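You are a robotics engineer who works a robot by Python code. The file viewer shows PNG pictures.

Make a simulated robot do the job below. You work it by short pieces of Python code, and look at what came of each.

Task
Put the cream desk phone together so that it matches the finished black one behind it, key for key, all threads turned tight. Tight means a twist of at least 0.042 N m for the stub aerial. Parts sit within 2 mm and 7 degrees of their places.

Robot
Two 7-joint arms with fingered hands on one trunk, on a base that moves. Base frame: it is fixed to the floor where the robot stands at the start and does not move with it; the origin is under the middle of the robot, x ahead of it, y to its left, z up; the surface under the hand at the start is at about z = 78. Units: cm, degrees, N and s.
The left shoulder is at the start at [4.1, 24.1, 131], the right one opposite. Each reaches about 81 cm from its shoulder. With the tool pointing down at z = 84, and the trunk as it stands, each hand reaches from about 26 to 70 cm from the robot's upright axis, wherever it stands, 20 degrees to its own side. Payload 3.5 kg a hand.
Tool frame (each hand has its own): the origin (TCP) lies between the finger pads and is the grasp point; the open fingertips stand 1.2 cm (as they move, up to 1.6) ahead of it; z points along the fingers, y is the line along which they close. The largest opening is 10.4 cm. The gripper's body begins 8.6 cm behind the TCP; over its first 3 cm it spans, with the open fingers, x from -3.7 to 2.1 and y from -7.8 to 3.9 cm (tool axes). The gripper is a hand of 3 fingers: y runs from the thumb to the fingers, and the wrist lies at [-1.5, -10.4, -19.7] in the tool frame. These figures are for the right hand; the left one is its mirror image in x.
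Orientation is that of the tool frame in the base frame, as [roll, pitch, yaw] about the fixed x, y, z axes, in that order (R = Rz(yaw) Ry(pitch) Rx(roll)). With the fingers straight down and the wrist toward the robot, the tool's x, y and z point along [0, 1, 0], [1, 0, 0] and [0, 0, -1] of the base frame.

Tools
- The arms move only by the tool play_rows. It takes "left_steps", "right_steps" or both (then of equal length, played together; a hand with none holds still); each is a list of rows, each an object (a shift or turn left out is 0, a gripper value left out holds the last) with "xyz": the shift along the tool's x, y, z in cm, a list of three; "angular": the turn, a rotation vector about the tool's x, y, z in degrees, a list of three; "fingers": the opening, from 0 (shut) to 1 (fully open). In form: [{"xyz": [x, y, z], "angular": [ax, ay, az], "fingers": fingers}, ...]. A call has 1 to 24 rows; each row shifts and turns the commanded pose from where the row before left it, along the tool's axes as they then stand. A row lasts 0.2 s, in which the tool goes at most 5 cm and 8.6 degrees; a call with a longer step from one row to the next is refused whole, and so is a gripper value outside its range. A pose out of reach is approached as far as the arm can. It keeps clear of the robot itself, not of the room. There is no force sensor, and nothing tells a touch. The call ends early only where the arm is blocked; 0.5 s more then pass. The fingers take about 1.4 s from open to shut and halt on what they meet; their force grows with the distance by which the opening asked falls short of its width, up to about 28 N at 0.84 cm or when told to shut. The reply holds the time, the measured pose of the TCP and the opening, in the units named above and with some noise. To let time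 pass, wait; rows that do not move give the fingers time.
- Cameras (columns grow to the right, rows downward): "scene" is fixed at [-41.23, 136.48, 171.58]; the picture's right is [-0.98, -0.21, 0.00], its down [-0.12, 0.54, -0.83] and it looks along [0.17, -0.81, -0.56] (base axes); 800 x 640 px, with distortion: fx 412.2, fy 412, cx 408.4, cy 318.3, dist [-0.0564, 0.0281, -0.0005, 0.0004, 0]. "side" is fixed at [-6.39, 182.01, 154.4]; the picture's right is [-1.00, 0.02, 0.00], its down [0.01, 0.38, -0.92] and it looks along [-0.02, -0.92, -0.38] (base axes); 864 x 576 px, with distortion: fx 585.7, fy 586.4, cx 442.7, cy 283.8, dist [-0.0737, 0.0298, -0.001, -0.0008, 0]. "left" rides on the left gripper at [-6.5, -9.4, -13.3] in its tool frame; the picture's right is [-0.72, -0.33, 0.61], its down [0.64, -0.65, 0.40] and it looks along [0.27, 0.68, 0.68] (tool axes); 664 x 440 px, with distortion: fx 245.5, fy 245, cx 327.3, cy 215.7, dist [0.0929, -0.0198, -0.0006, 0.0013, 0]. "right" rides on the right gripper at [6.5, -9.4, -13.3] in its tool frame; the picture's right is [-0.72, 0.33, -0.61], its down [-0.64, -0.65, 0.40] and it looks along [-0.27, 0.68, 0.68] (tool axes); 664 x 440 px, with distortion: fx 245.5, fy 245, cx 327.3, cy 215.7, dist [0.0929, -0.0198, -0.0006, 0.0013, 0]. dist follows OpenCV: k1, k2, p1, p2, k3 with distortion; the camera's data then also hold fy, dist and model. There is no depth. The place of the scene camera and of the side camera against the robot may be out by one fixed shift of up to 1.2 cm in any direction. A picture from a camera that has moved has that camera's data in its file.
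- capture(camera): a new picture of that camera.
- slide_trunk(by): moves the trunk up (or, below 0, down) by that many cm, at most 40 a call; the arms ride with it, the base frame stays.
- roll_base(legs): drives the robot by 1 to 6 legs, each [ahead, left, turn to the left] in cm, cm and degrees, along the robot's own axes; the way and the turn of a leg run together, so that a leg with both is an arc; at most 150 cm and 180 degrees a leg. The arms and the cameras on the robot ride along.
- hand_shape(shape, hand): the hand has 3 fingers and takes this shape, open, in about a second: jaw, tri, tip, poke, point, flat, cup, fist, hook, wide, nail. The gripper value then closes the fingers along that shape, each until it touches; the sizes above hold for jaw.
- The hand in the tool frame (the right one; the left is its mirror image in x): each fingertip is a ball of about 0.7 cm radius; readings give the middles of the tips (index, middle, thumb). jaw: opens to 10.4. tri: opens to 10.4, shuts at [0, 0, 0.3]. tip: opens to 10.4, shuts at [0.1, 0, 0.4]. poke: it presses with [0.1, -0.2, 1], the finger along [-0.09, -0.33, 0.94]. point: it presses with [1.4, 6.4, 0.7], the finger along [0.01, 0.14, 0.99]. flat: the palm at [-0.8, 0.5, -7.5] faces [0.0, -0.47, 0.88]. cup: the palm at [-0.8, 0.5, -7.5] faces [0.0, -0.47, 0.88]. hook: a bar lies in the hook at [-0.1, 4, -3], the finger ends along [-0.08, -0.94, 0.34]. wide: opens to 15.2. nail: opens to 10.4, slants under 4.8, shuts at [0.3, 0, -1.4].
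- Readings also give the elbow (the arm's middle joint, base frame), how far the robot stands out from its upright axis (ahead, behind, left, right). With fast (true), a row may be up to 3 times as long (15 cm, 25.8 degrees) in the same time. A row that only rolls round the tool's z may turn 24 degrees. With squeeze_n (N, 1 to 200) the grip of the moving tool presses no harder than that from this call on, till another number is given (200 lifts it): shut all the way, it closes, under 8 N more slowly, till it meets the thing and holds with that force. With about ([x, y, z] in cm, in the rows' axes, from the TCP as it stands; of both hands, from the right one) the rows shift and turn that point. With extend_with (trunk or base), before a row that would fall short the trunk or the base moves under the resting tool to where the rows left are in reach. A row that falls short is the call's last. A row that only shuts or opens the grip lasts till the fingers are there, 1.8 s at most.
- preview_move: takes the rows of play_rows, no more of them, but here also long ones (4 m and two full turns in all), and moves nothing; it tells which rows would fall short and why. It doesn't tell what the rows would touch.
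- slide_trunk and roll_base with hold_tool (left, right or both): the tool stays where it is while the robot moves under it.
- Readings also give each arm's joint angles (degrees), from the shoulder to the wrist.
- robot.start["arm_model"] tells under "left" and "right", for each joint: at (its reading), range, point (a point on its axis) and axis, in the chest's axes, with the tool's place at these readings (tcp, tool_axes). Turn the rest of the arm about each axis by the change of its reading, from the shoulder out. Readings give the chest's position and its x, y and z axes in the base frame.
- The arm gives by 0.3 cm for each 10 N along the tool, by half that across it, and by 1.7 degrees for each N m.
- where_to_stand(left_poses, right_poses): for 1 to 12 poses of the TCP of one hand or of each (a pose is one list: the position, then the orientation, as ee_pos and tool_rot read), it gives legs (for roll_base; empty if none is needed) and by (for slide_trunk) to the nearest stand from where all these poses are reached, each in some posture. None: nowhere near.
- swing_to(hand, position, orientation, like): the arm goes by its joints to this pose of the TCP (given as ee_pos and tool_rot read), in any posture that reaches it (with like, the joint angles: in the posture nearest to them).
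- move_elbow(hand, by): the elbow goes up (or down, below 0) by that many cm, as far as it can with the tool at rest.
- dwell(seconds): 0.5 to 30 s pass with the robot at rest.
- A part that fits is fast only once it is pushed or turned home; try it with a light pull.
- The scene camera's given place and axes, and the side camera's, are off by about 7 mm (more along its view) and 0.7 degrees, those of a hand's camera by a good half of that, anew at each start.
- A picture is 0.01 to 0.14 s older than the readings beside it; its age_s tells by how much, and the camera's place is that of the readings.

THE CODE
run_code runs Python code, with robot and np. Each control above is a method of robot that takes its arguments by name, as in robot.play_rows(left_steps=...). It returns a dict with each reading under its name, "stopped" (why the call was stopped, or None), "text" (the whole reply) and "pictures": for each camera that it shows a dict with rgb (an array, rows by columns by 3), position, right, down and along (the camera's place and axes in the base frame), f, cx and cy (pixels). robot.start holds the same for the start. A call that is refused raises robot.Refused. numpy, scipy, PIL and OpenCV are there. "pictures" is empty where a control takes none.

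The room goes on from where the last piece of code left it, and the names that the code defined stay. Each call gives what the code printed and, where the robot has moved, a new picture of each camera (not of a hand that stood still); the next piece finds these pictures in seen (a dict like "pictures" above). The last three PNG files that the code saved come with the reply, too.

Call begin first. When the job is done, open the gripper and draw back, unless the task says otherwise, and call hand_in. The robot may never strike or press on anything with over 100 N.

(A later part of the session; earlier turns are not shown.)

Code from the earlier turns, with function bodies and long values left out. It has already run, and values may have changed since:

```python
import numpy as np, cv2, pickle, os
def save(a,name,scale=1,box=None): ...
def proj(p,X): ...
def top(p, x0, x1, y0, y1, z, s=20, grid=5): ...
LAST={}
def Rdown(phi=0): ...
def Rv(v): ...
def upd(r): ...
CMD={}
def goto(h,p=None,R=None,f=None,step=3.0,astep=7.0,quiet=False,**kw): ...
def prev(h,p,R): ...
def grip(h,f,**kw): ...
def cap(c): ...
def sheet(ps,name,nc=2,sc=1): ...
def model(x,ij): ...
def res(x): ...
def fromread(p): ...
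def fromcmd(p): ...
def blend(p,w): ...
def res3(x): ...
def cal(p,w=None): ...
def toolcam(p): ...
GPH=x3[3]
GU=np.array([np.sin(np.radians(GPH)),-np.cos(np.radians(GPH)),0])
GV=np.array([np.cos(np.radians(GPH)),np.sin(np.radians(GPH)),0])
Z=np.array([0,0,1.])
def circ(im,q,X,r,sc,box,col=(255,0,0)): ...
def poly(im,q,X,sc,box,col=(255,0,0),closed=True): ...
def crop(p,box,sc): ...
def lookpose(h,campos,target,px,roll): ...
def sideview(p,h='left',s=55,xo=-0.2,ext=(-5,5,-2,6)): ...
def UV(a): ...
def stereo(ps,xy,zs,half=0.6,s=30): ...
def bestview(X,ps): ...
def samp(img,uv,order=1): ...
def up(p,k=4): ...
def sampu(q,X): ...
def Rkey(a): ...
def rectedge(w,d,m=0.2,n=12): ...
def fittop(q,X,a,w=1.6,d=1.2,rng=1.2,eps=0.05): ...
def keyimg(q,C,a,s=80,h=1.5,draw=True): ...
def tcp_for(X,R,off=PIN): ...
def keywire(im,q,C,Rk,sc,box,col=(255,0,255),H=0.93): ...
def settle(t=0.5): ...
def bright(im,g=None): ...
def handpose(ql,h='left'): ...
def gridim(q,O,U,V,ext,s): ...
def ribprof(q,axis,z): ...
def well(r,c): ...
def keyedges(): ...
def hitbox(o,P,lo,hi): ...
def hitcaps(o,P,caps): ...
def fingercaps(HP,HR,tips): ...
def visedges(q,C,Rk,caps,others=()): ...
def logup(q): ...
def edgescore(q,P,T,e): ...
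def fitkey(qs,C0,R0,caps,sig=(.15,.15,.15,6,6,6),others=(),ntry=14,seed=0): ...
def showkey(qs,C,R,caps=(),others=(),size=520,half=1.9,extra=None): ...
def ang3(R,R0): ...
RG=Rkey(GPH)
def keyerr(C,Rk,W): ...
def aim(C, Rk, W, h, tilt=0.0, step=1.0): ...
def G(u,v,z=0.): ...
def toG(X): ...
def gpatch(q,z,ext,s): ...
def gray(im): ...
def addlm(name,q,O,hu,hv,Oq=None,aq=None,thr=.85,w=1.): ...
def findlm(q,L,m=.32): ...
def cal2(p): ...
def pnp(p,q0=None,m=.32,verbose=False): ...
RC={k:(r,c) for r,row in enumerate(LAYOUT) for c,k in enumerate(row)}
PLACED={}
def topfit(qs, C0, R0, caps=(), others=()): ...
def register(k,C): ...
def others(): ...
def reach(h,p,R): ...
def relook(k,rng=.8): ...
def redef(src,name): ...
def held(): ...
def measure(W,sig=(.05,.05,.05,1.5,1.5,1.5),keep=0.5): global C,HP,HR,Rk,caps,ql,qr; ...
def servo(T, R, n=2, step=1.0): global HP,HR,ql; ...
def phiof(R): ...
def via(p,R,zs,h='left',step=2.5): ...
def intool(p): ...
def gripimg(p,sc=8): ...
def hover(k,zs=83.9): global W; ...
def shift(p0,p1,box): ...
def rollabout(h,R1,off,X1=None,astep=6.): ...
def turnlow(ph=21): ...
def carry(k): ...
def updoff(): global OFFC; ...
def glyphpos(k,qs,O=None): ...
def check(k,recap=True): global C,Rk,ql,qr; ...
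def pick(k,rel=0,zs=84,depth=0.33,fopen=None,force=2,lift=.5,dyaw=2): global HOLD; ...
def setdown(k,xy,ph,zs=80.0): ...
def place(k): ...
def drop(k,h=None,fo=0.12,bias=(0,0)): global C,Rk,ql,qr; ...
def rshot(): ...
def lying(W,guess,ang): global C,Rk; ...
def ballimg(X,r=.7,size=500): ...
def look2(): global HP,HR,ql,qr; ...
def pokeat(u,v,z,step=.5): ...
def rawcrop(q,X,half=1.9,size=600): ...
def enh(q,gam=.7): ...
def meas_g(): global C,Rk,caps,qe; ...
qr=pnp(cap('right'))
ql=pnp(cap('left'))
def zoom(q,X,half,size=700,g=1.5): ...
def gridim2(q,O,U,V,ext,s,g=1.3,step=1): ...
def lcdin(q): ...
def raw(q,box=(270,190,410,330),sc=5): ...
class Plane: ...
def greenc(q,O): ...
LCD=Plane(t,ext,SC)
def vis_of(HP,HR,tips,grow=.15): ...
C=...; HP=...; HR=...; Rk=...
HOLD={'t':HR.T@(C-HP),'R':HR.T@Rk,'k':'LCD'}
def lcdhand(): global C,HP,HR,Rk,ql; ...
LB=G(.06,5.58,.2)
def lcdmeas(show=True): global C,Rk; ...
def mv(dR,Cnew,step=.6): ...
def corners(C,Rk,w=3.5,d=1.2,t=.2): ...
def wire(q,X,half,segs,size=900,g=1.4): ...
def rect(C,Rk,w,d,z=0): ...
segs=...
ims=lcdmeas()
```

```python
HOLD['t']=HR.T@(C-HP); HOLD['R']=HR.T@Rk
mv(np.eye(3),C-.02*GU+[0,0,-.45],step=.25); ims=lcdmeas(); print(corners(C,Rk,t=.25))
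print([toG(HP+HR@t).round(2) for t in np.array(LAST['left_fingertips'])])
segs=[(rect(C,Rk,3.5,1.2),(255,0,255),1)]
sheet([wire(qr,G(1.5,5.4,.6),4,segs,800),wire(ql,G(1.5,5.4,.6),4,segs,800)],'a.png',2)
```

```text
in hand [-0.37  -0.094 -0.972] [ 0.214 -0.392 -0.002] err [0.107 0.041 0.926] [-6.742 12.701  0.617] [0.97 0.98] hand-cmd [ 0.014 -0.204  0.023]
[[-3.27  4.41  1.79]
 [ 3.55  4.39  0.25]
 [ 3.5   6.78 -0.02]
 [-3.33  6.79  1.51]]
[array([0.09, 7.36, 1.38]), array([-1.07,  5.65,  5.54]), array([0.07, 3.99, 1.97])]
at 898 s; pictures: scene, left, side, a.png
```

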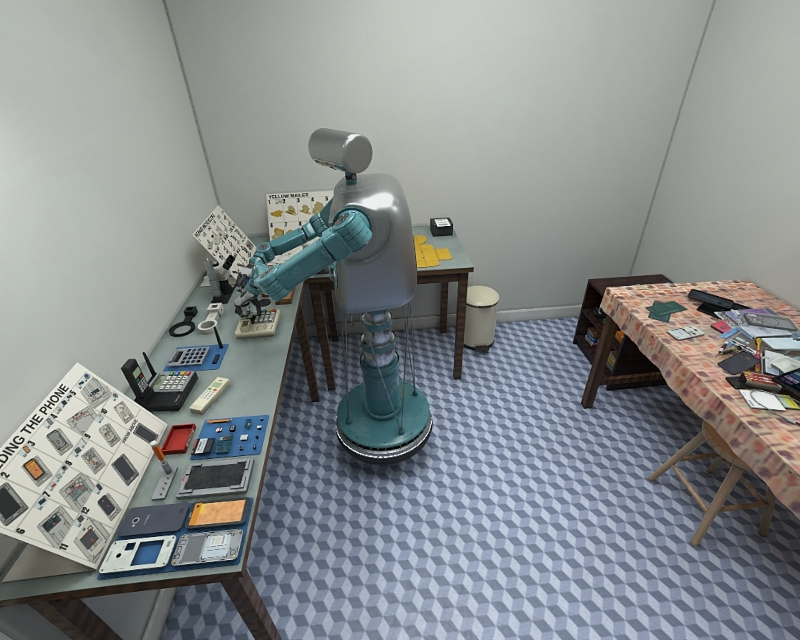

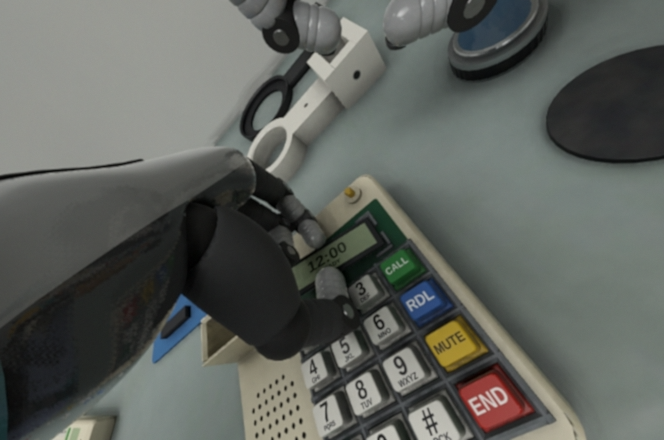

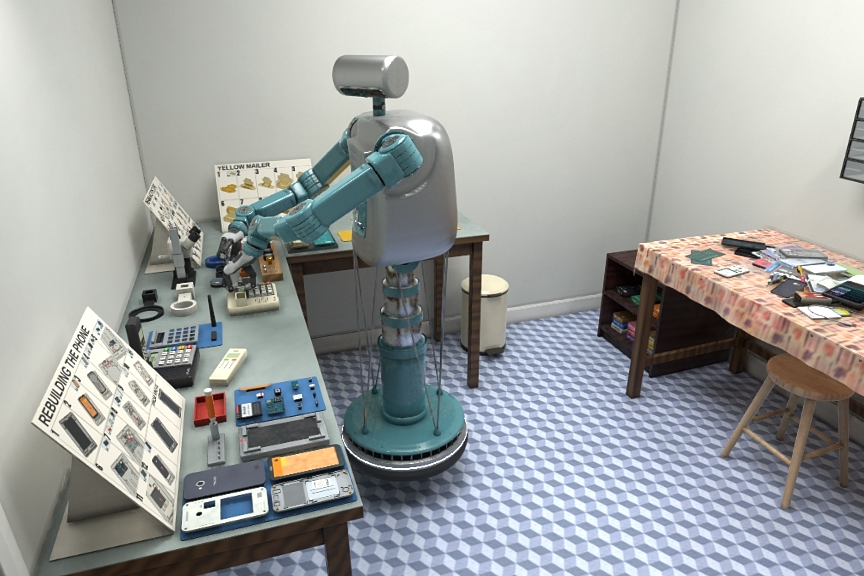

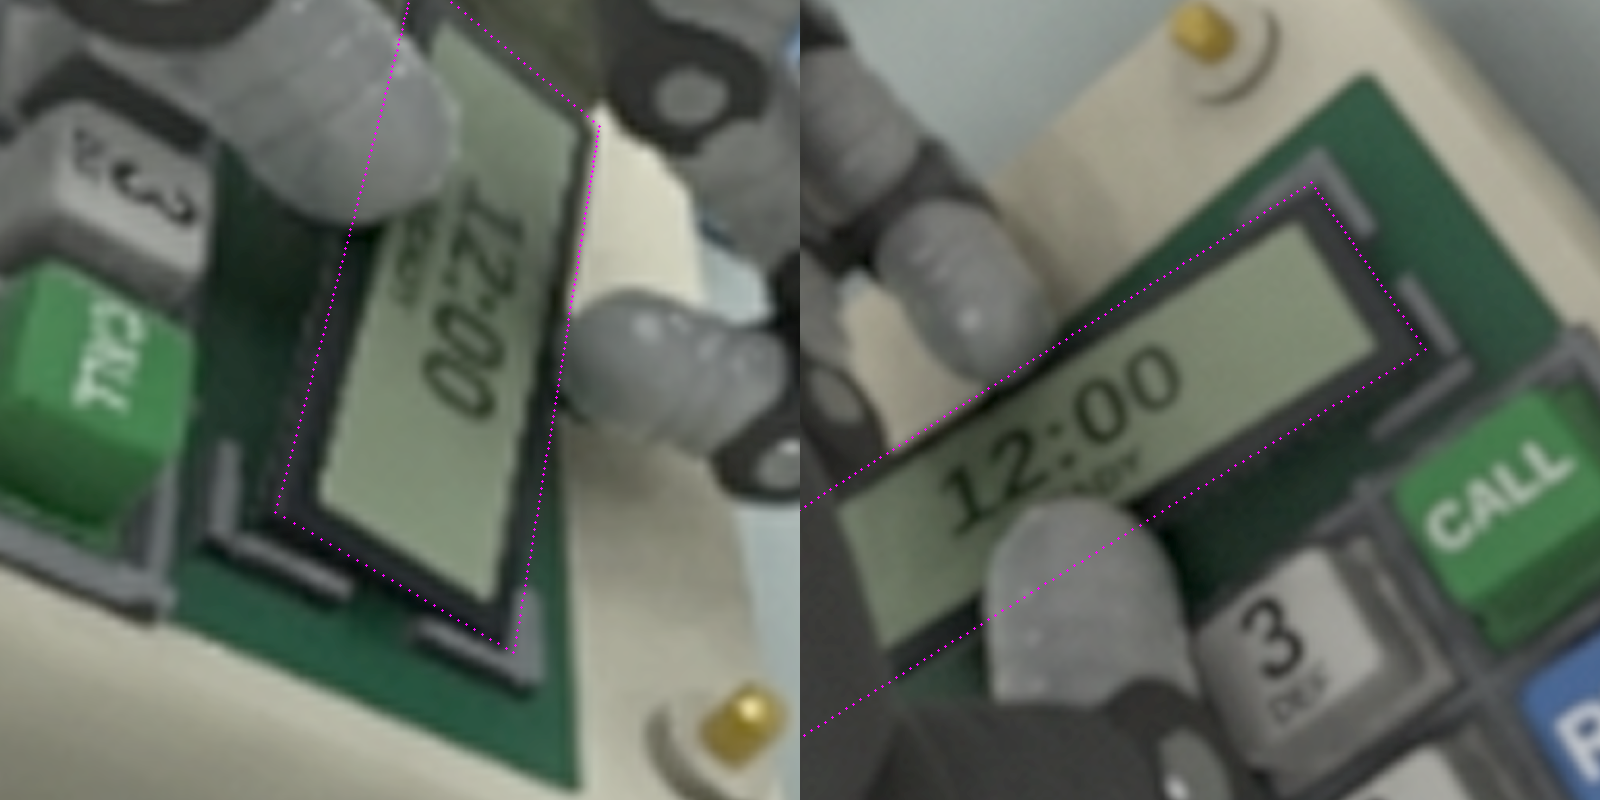

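```python
HOLD['t']=HR.T@(C-HP); HOLD['R']=HR.T@Rk
mv(np.eye(3),C-.04*GU-.02*GV+[0,0,-.45],step=.15)
HOLD['R']=HR.T@(Rv(-6*GV)@Rk)
ims=lcdmeas(); print(corners(C,Rk,t=.25))
print([toG(HP+HR@t).round(2) for t in np.array(LAST['left_fingertips'])])
segs=[(rect(C,Rk,3.5,1.2),(255,0,255),1)]
sheet([wire(qr,G(1.,5.4,.6),4.5,segs,800),wire(ql,G(1.,5.4,.6),4.5,segs,800)],'a.png',2)
```

```text
in hand [-0.364 -0.082 -1.017] [-0.125  0.188  0.19 ] err [0.062 0.057 0.588] [-6.944  6.897  0.473] [0.97 0.98] hand-cmd [ 0.032 -0.2    0.091]
[[-3.36  4.41  1.11]
 [ 3.58  4.42  0.26]
 [ 3.55  6.8  -0.02]
 [-3.4   6.79  0.82]]
[array([-0.02,  7.23,  1.1 ]), array([-1.11,  5.65,  5.16]), array([0.03, 3.99, 1.59])]
at 899 s; pictures: scene, left, side, a.png
```

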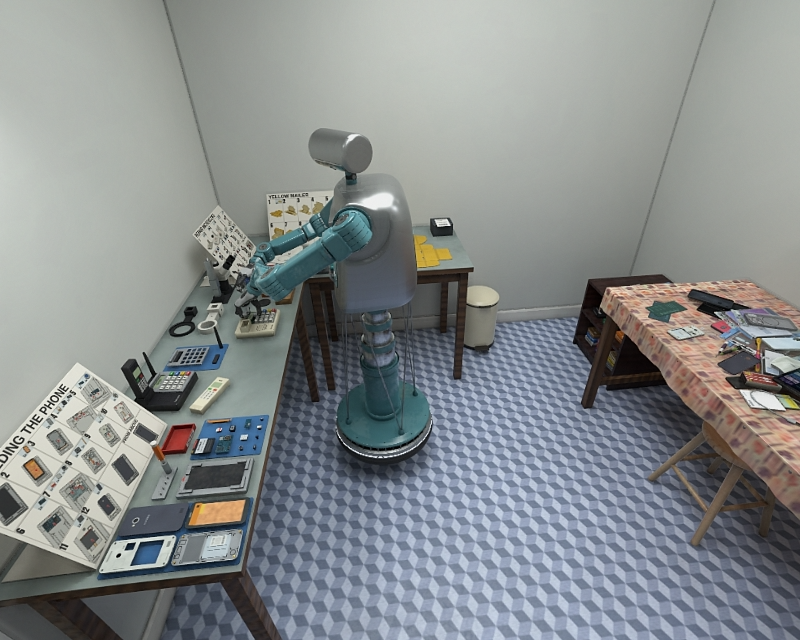

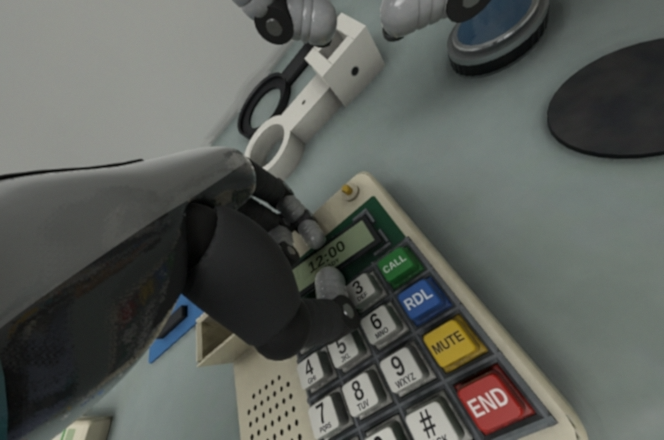

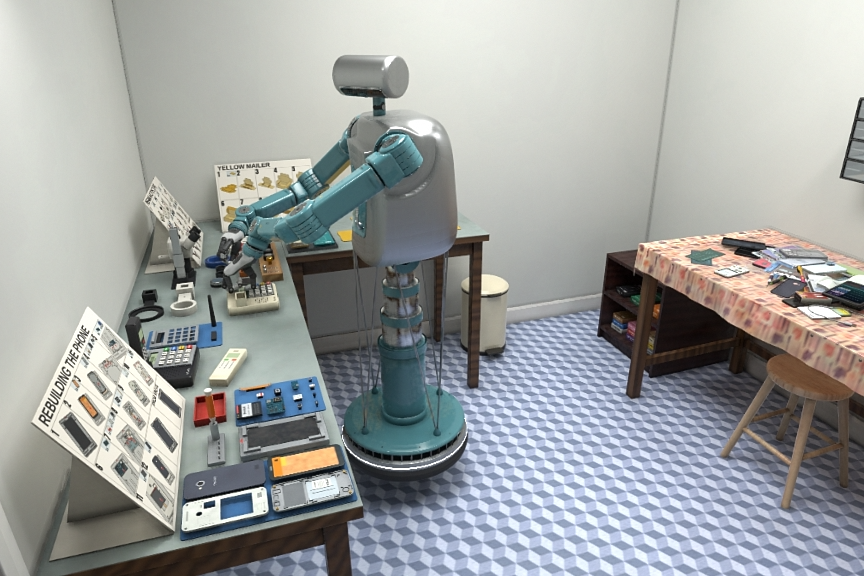

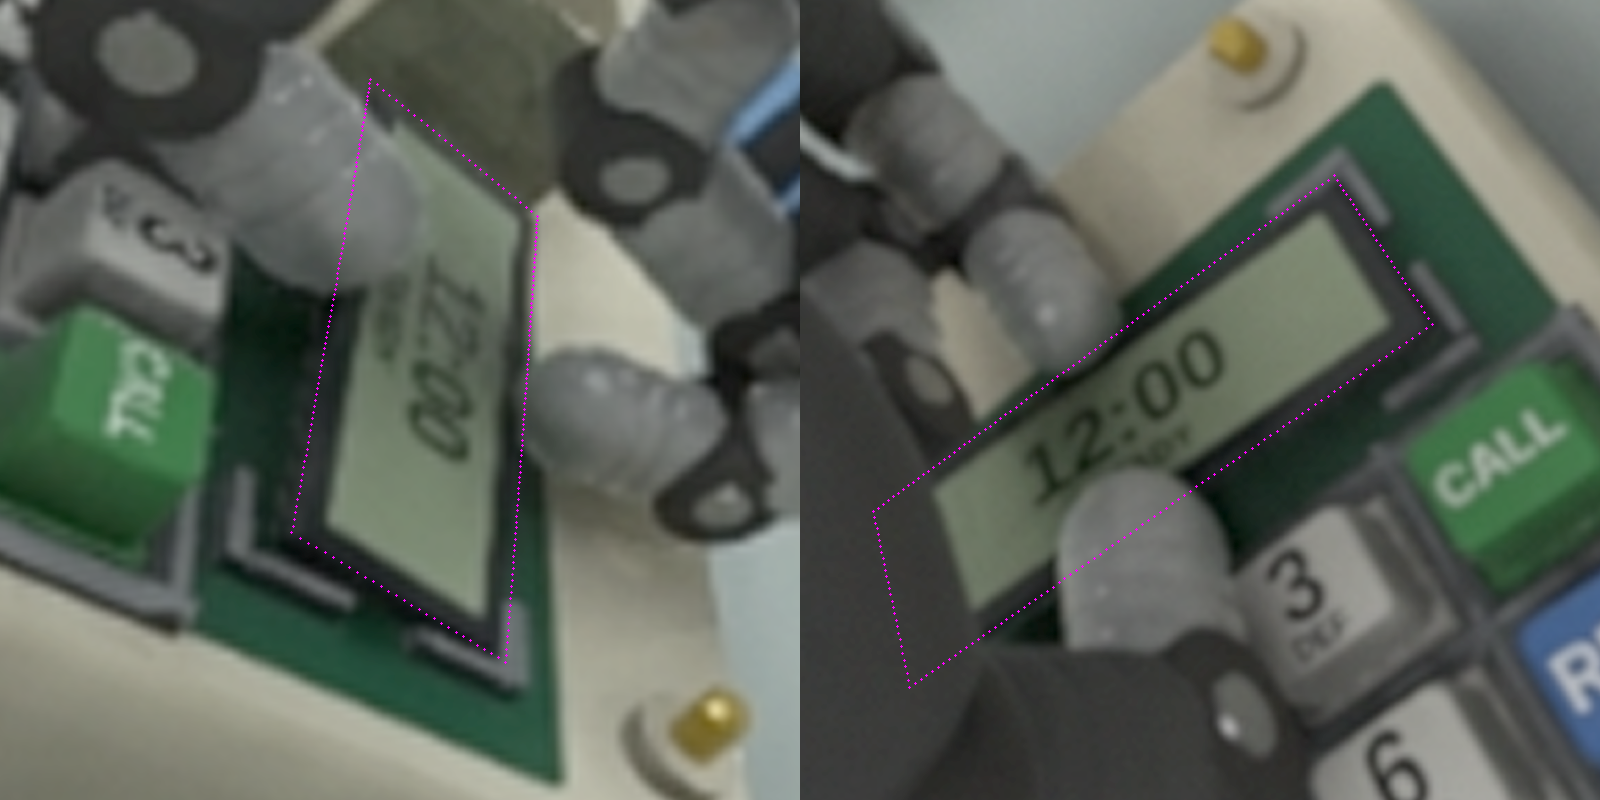

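```python
grip('left',.26); settle()
look2(); v=vis_of(HP,HR,LAST['left_fingertips'])
C,Rk,n=LCD.fit([qr,ql],LB+[0,0,.15],RG,[v,v]); print((C-LB)@RG,ang3(Rk,RG),n); print(corners(C,Rk,t=.25))
print([toG(HP+HR@t).round(2) for t in np.array(LAST['left_fingertips'])])
segs=[(rect(C,Rk,3.5,1.2),(255,0,255),1)]
sheet([wire(qr,G(1.,5.4,.6),4.5,segs,800),wire(ql,G(1.,5.4,.6),4.5,segs,800)],'a.png',2)
```

```text
[-0.004 -0.012  0.025] [-0.425 -0.15   0.173] [0.97 0.99]
[[-3.44  4.36 -0.02]
 [ 3.56  4.38 -0.01]
 [ 3.55  6.78 -0.02]
 [-3.45  6.76 -0.04]]
[array([0.04, 7.62, 1.02]), array([-1.07,  5.7 ,  5.17]), array([0.01, 3.64, 1.5 ])]
at 902 s; pictures: scene, left, side, a.png
```

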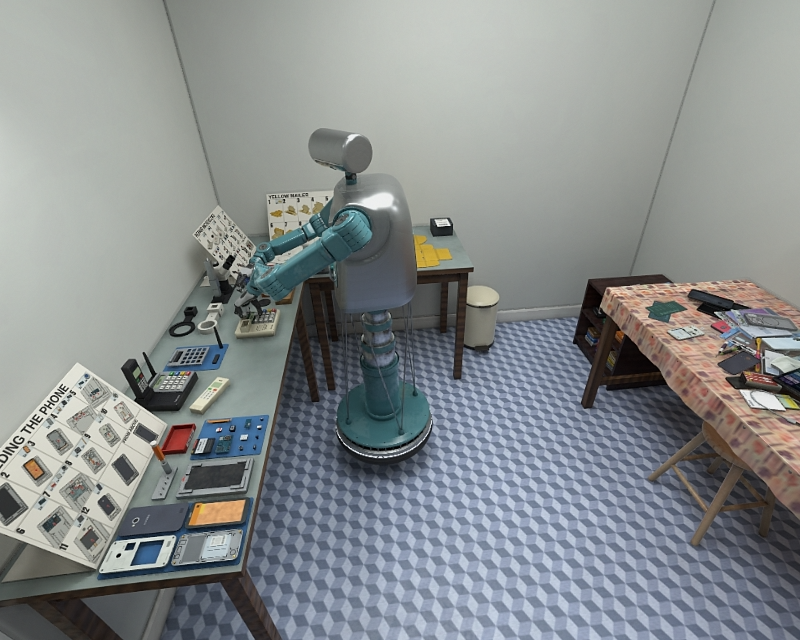

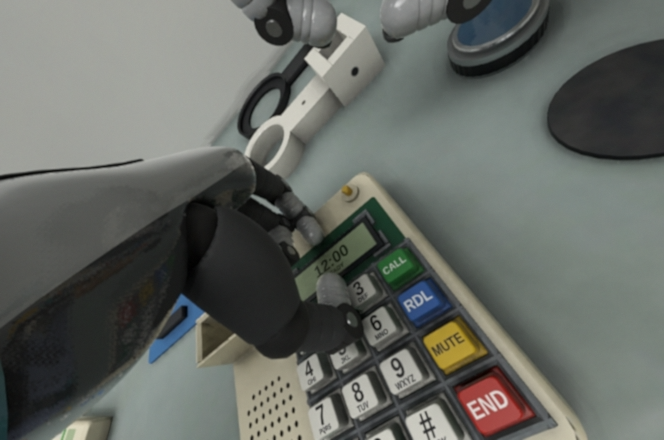

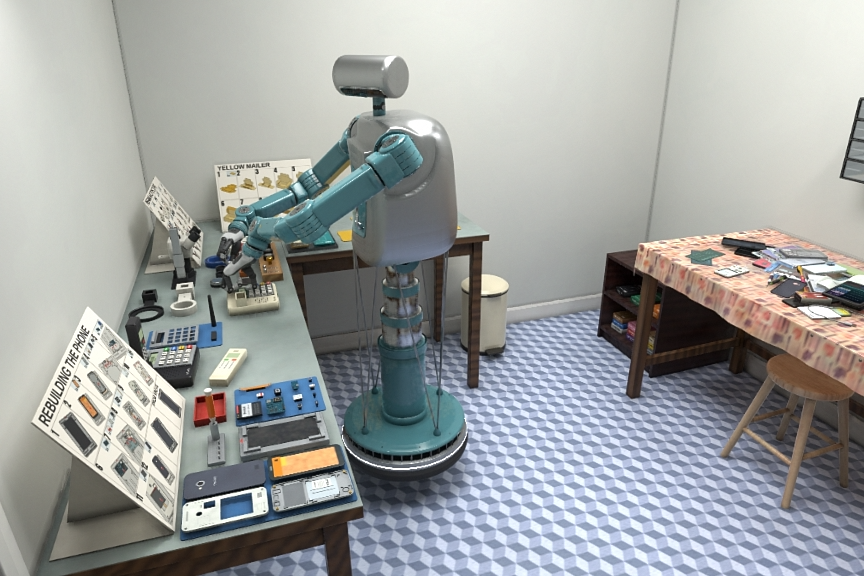

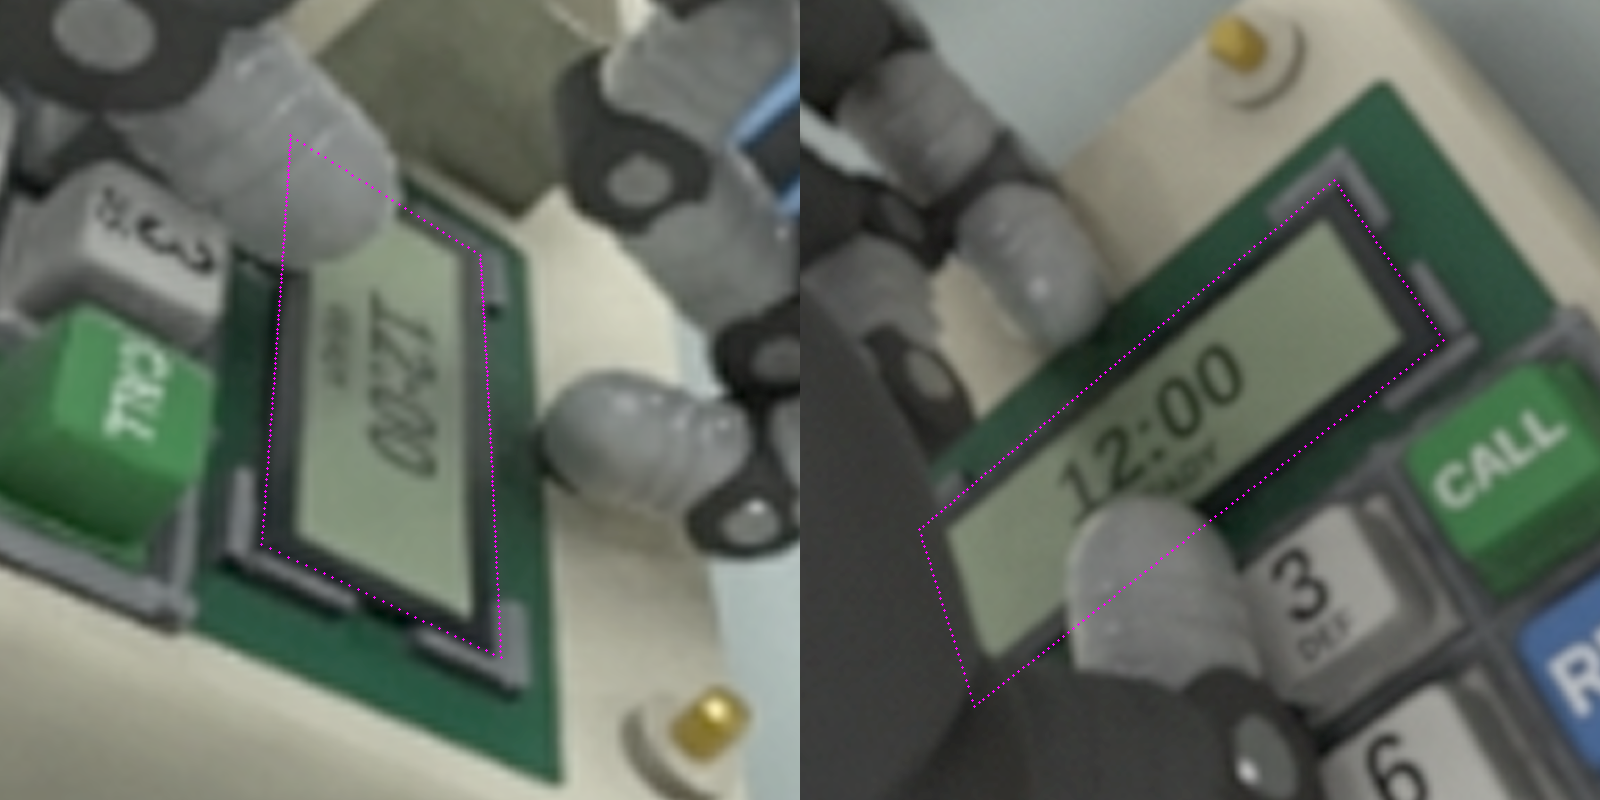

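```python
goto('left',CMD['left'][0]+[0,0,1.5],step=.5,quiet=True)
goto('left',G(-3,2,6),Rdown(GPH),step=1.5,quiet=True)
goto('left',G(-6,5,7),Rdown(GPH),step=1.5,quiet=True)
look2(); QK=[qr,ql]
allv=lambda q,X: np.ones(X.shape[:2],bool)
v=vis_of(HP,HR,LAST['left_fingertips'])
C,Rk,n=LCD.fit([qr,ql],LB,RG,[v,v]); print('LCD',(C-LB)@RG,ang3(Rk,RG),n)
for k in PLACED:
    X=glyphpos(k,[qr,ql]); print(k,None if X is None else (toG(X)-toG(well(*RC[k]))).round(2),end='; ')
sheet([gpatch(ql,1.0,(-6,6,-5.5,9.5),60),gpatch(qr,1.0,(-6,6,-5.5,9.5),60)],'a.png',2)
```

```text
LCD [ 0.008 -0.016  0.035] [-0.286 -0.291  0.009] [0.98 0.99]
5 [ 0.06 -0.02  1.  ]; 7 [-0.02 -0.01  1.  ]; 1 [0.08 0.03 1.  ]; 2 [-0.05 -0.03  0.99]; * [0.06 0.02 0.99]; 4 [-0.02  0.04  1.  ]; 8 [-0.03 -0.01  1.  ]; 0 [ 0.08 -0.02  1.  ]; 6 [-0.06 -0.    1.  ]; 9 [-0.07 -0.    1.  ]; # [-0.05  0.    1.  ]; 3 [ 0.06 -0.02  1.  ]; END [-0.03  0.02  1.  ]; RDL [-0.03 -0.04  1.  ]; MUTE [-0.03 -0.01  1.  ]; CALL [ 0.03 -0.03  1.  ];
at 905 s; pictures: scene, left, side, a.png
```

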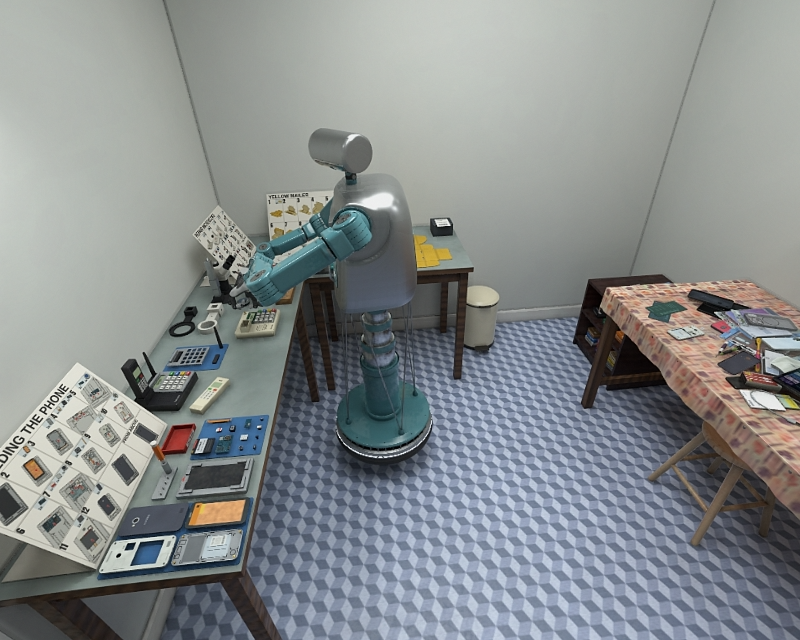

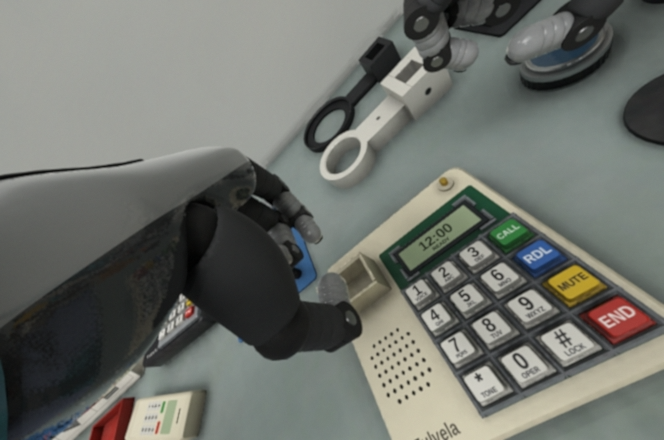

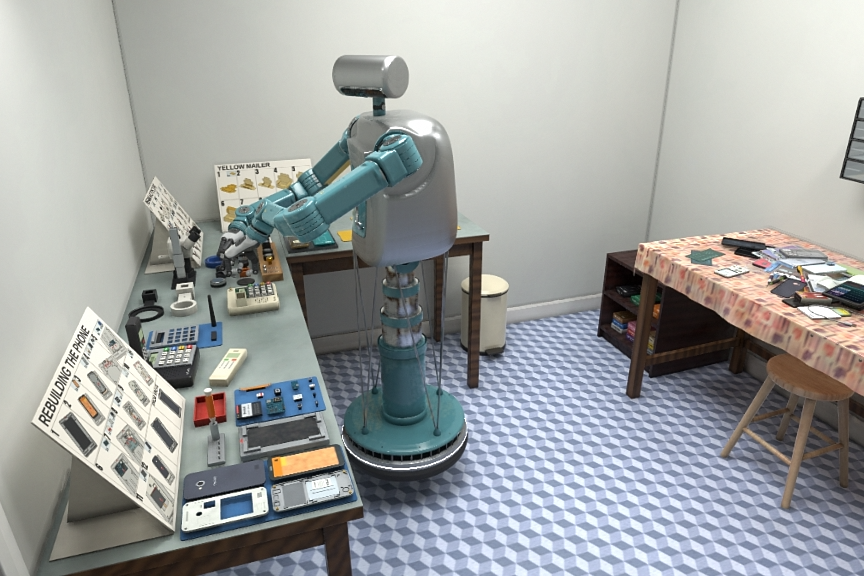

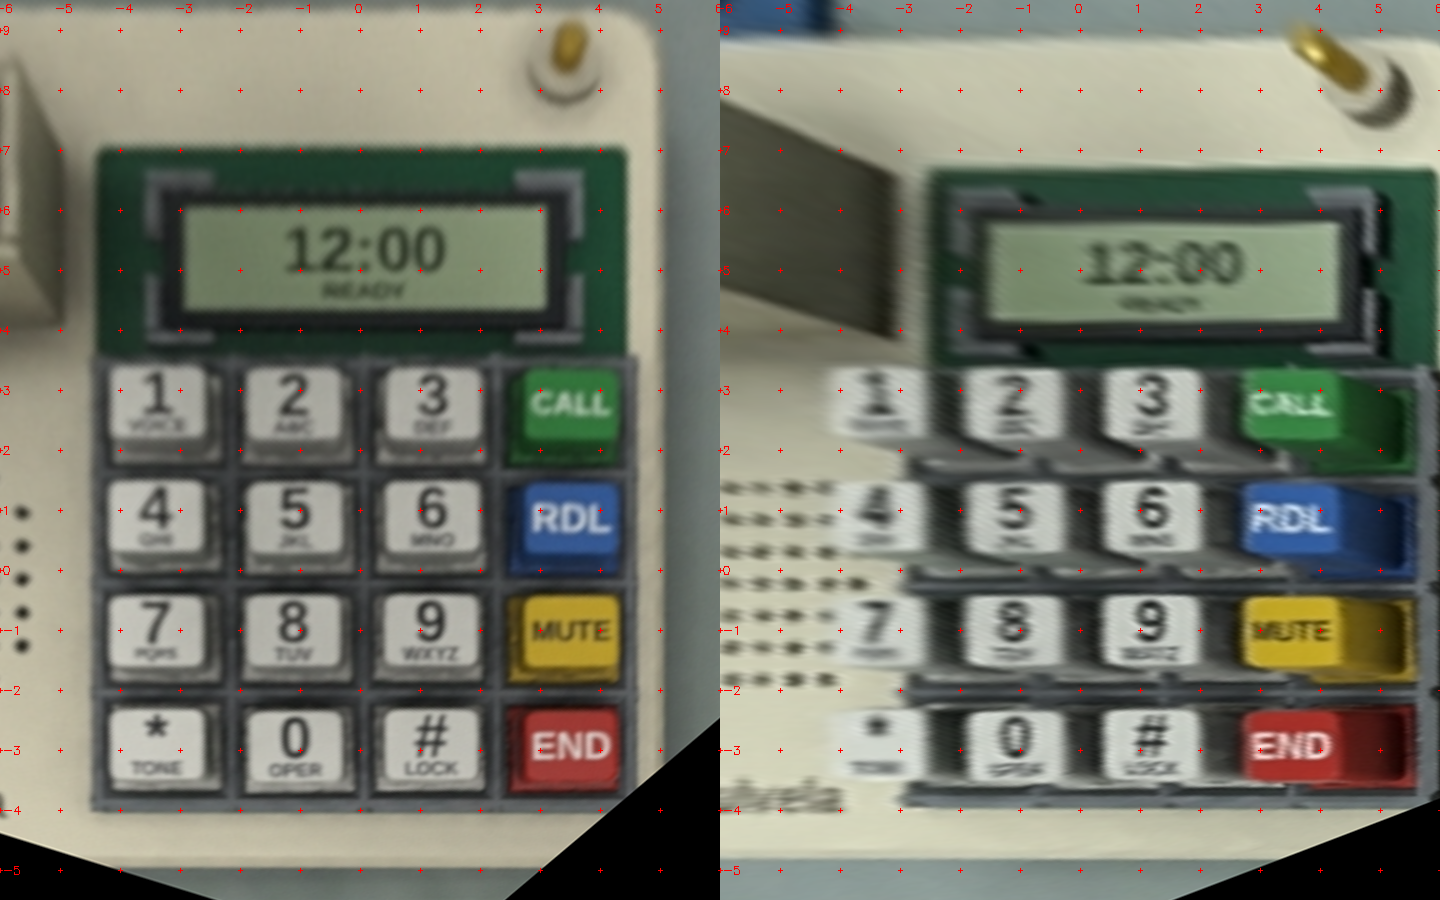

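```python
goto('left',[44,26,90],Rdown(GPH),quiet=True)
goto('left',[44,46,89],Rdown(GPH),quiet=True)
print(prev('left',[50,60,88],Rdown(GPH)))
goto('left',[50,60,88],Rdown(GPH)); settle(); B0=cal2(cap('left'))
goto('left',[45,53,85],Rdown(GPH+25)); settle(); B1=cal2(cap('left'))
goto('left',[44,42,89],Rdown(GPH),quiet=True)
r=robot.hand_shape(shape='wide',hand='left'); upd(r); settle()
for f in (1,.95,.9,.85,.8,.75):
    grip('left',f); r=settle(); print(f,r['left_finger_gap'],r['left_fingertips'])
sheet([zoom(B0,[61,53,81.5],10,800),zoom(B1,[61,53,81.5],10,800)],'a.png',2)
```

```text
every row is in reach
left fingertips at the last pose, as now bent (base frame): [[52.4, 60.2, 89.6], [49.7, 60.4, 92.9], [48.3, 58.9, 89.7]]
left at [50.35 59.66 88.26] err [ 0.35 -0.34  0.26] [ 0.3  0.1 -0.5] gap 2.75 t 910.3
left at [45.22 52.9  85.37] err [ 0.22 -0.1   0.37] [ 0.5 -0.1 -0.5] gap 2.75 t 912.0
1 15.16 [[-0.61, 8.19, -1.5], [1.04, 8.28, -1.32], [0.02, -8.38, -1.52]]
0.95 14.35 [[-0.59, 7.91, -1.06], [1.09, 7.89, -0.96], [0.03, -7.98, -1.05]]
0.9 13.9 [[-0.59, 7.33, -0.67], [1.05, 7.49, -0.68], [0.02, -7.62, -0.78]]
0.85 12.91 [[-0.66, 7.11, -0.58], [1.19, 7.21, -0.32], [-0.02, -7.21, -0.66]]
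0.8 12.18 [[-0.58, 6.72, -0.21], [1.1, 6.74, -0.03], [0.0, -6.85, -0.32]]
0.75 11.77 [[-0.66, 6.23, -0.02], [1.11, 6.3, 0.11], [-0.05, -6.23, -0.09]]
at 925 s; pictures: scene, left, side, a.png
```

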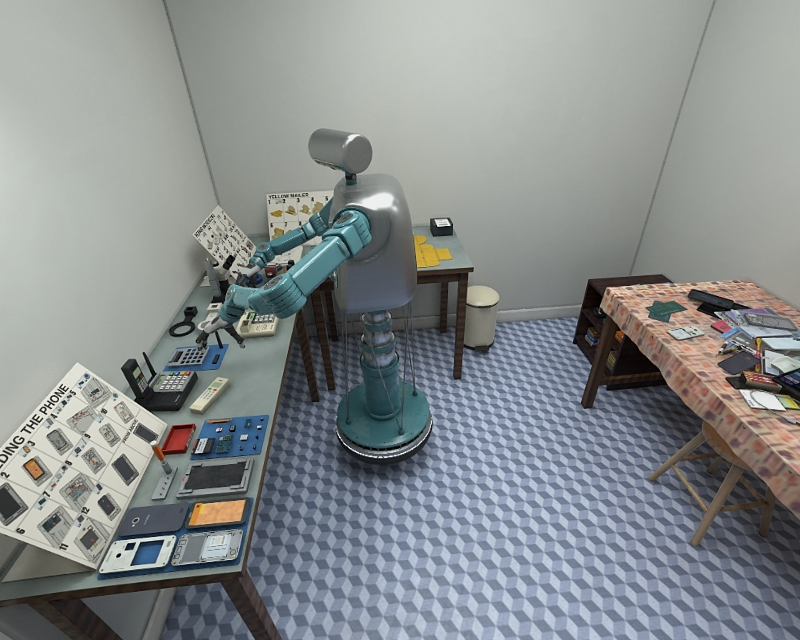

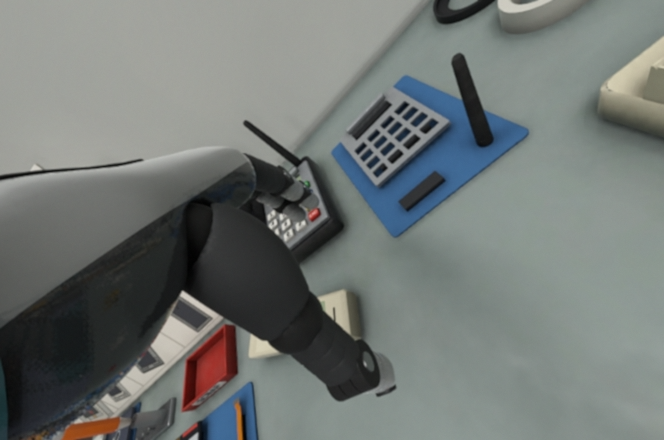

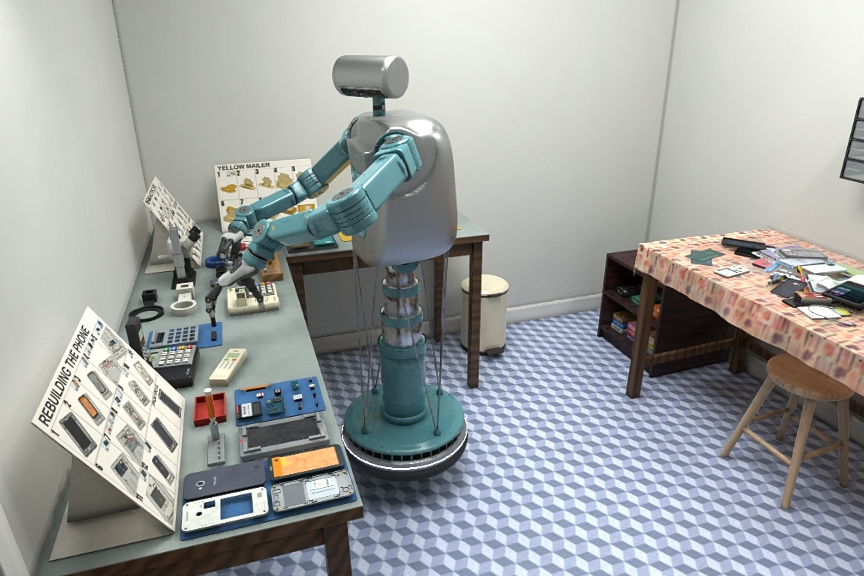

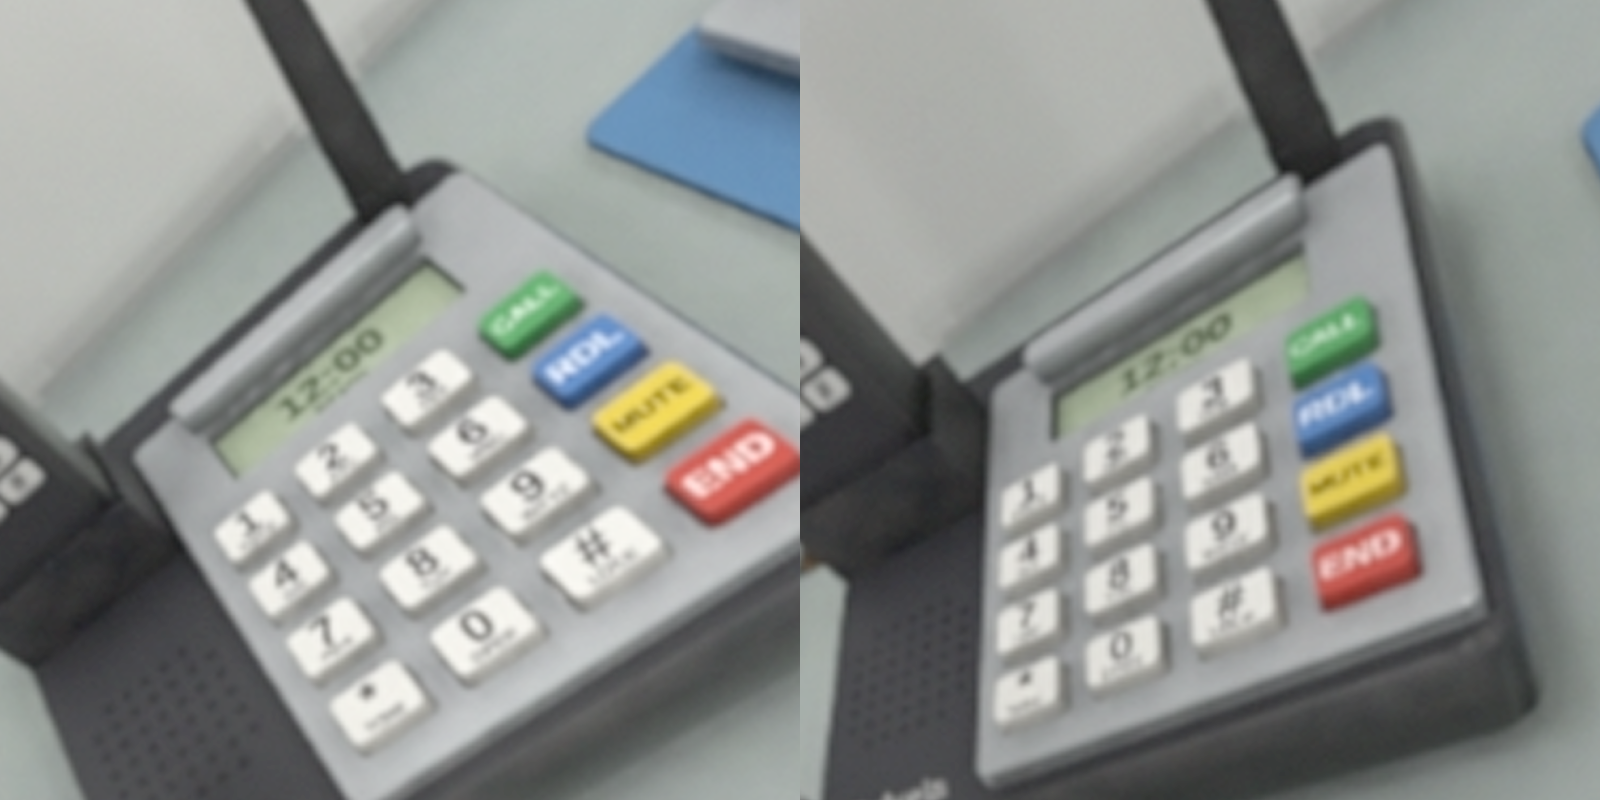

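```python
zs=np.arange(80.5,83,.02)
im=top(B0,54,72,44,64,82.0,s=35,grid=2) if 0 else None
sheet([gridim2(q,np.array([61,53,82.05]),GU,GV,(-7,7,-7,9),45) for q in (B0,B1)],'a.png',2)
qq=cap('side'); pl=cap('left'); pr=cap('right')
uv=proj(qq,pl['position']); print(uv)
x,y=uv.astype(int)
im1=cv2.resize(qq['rgb'][y-50:y+70,x-70:x+70],None,fx=6,fy=6,interpolation=cv2.INTER_CUBIC)
cv2.circle(im1,(int((uv[0]-x+70.5)*6),int((uv[1]-y+50.5)*6)),4,(255,0,0),-1)
save(im1,'b.png'); save(pr['rgb'],'c.png',2); print(proj(pr,pl['position']))
```

```text
[268.117 252.991]
[263.497 -59.125]
at 925 s; pictures: a.png, b.png, c.png
```

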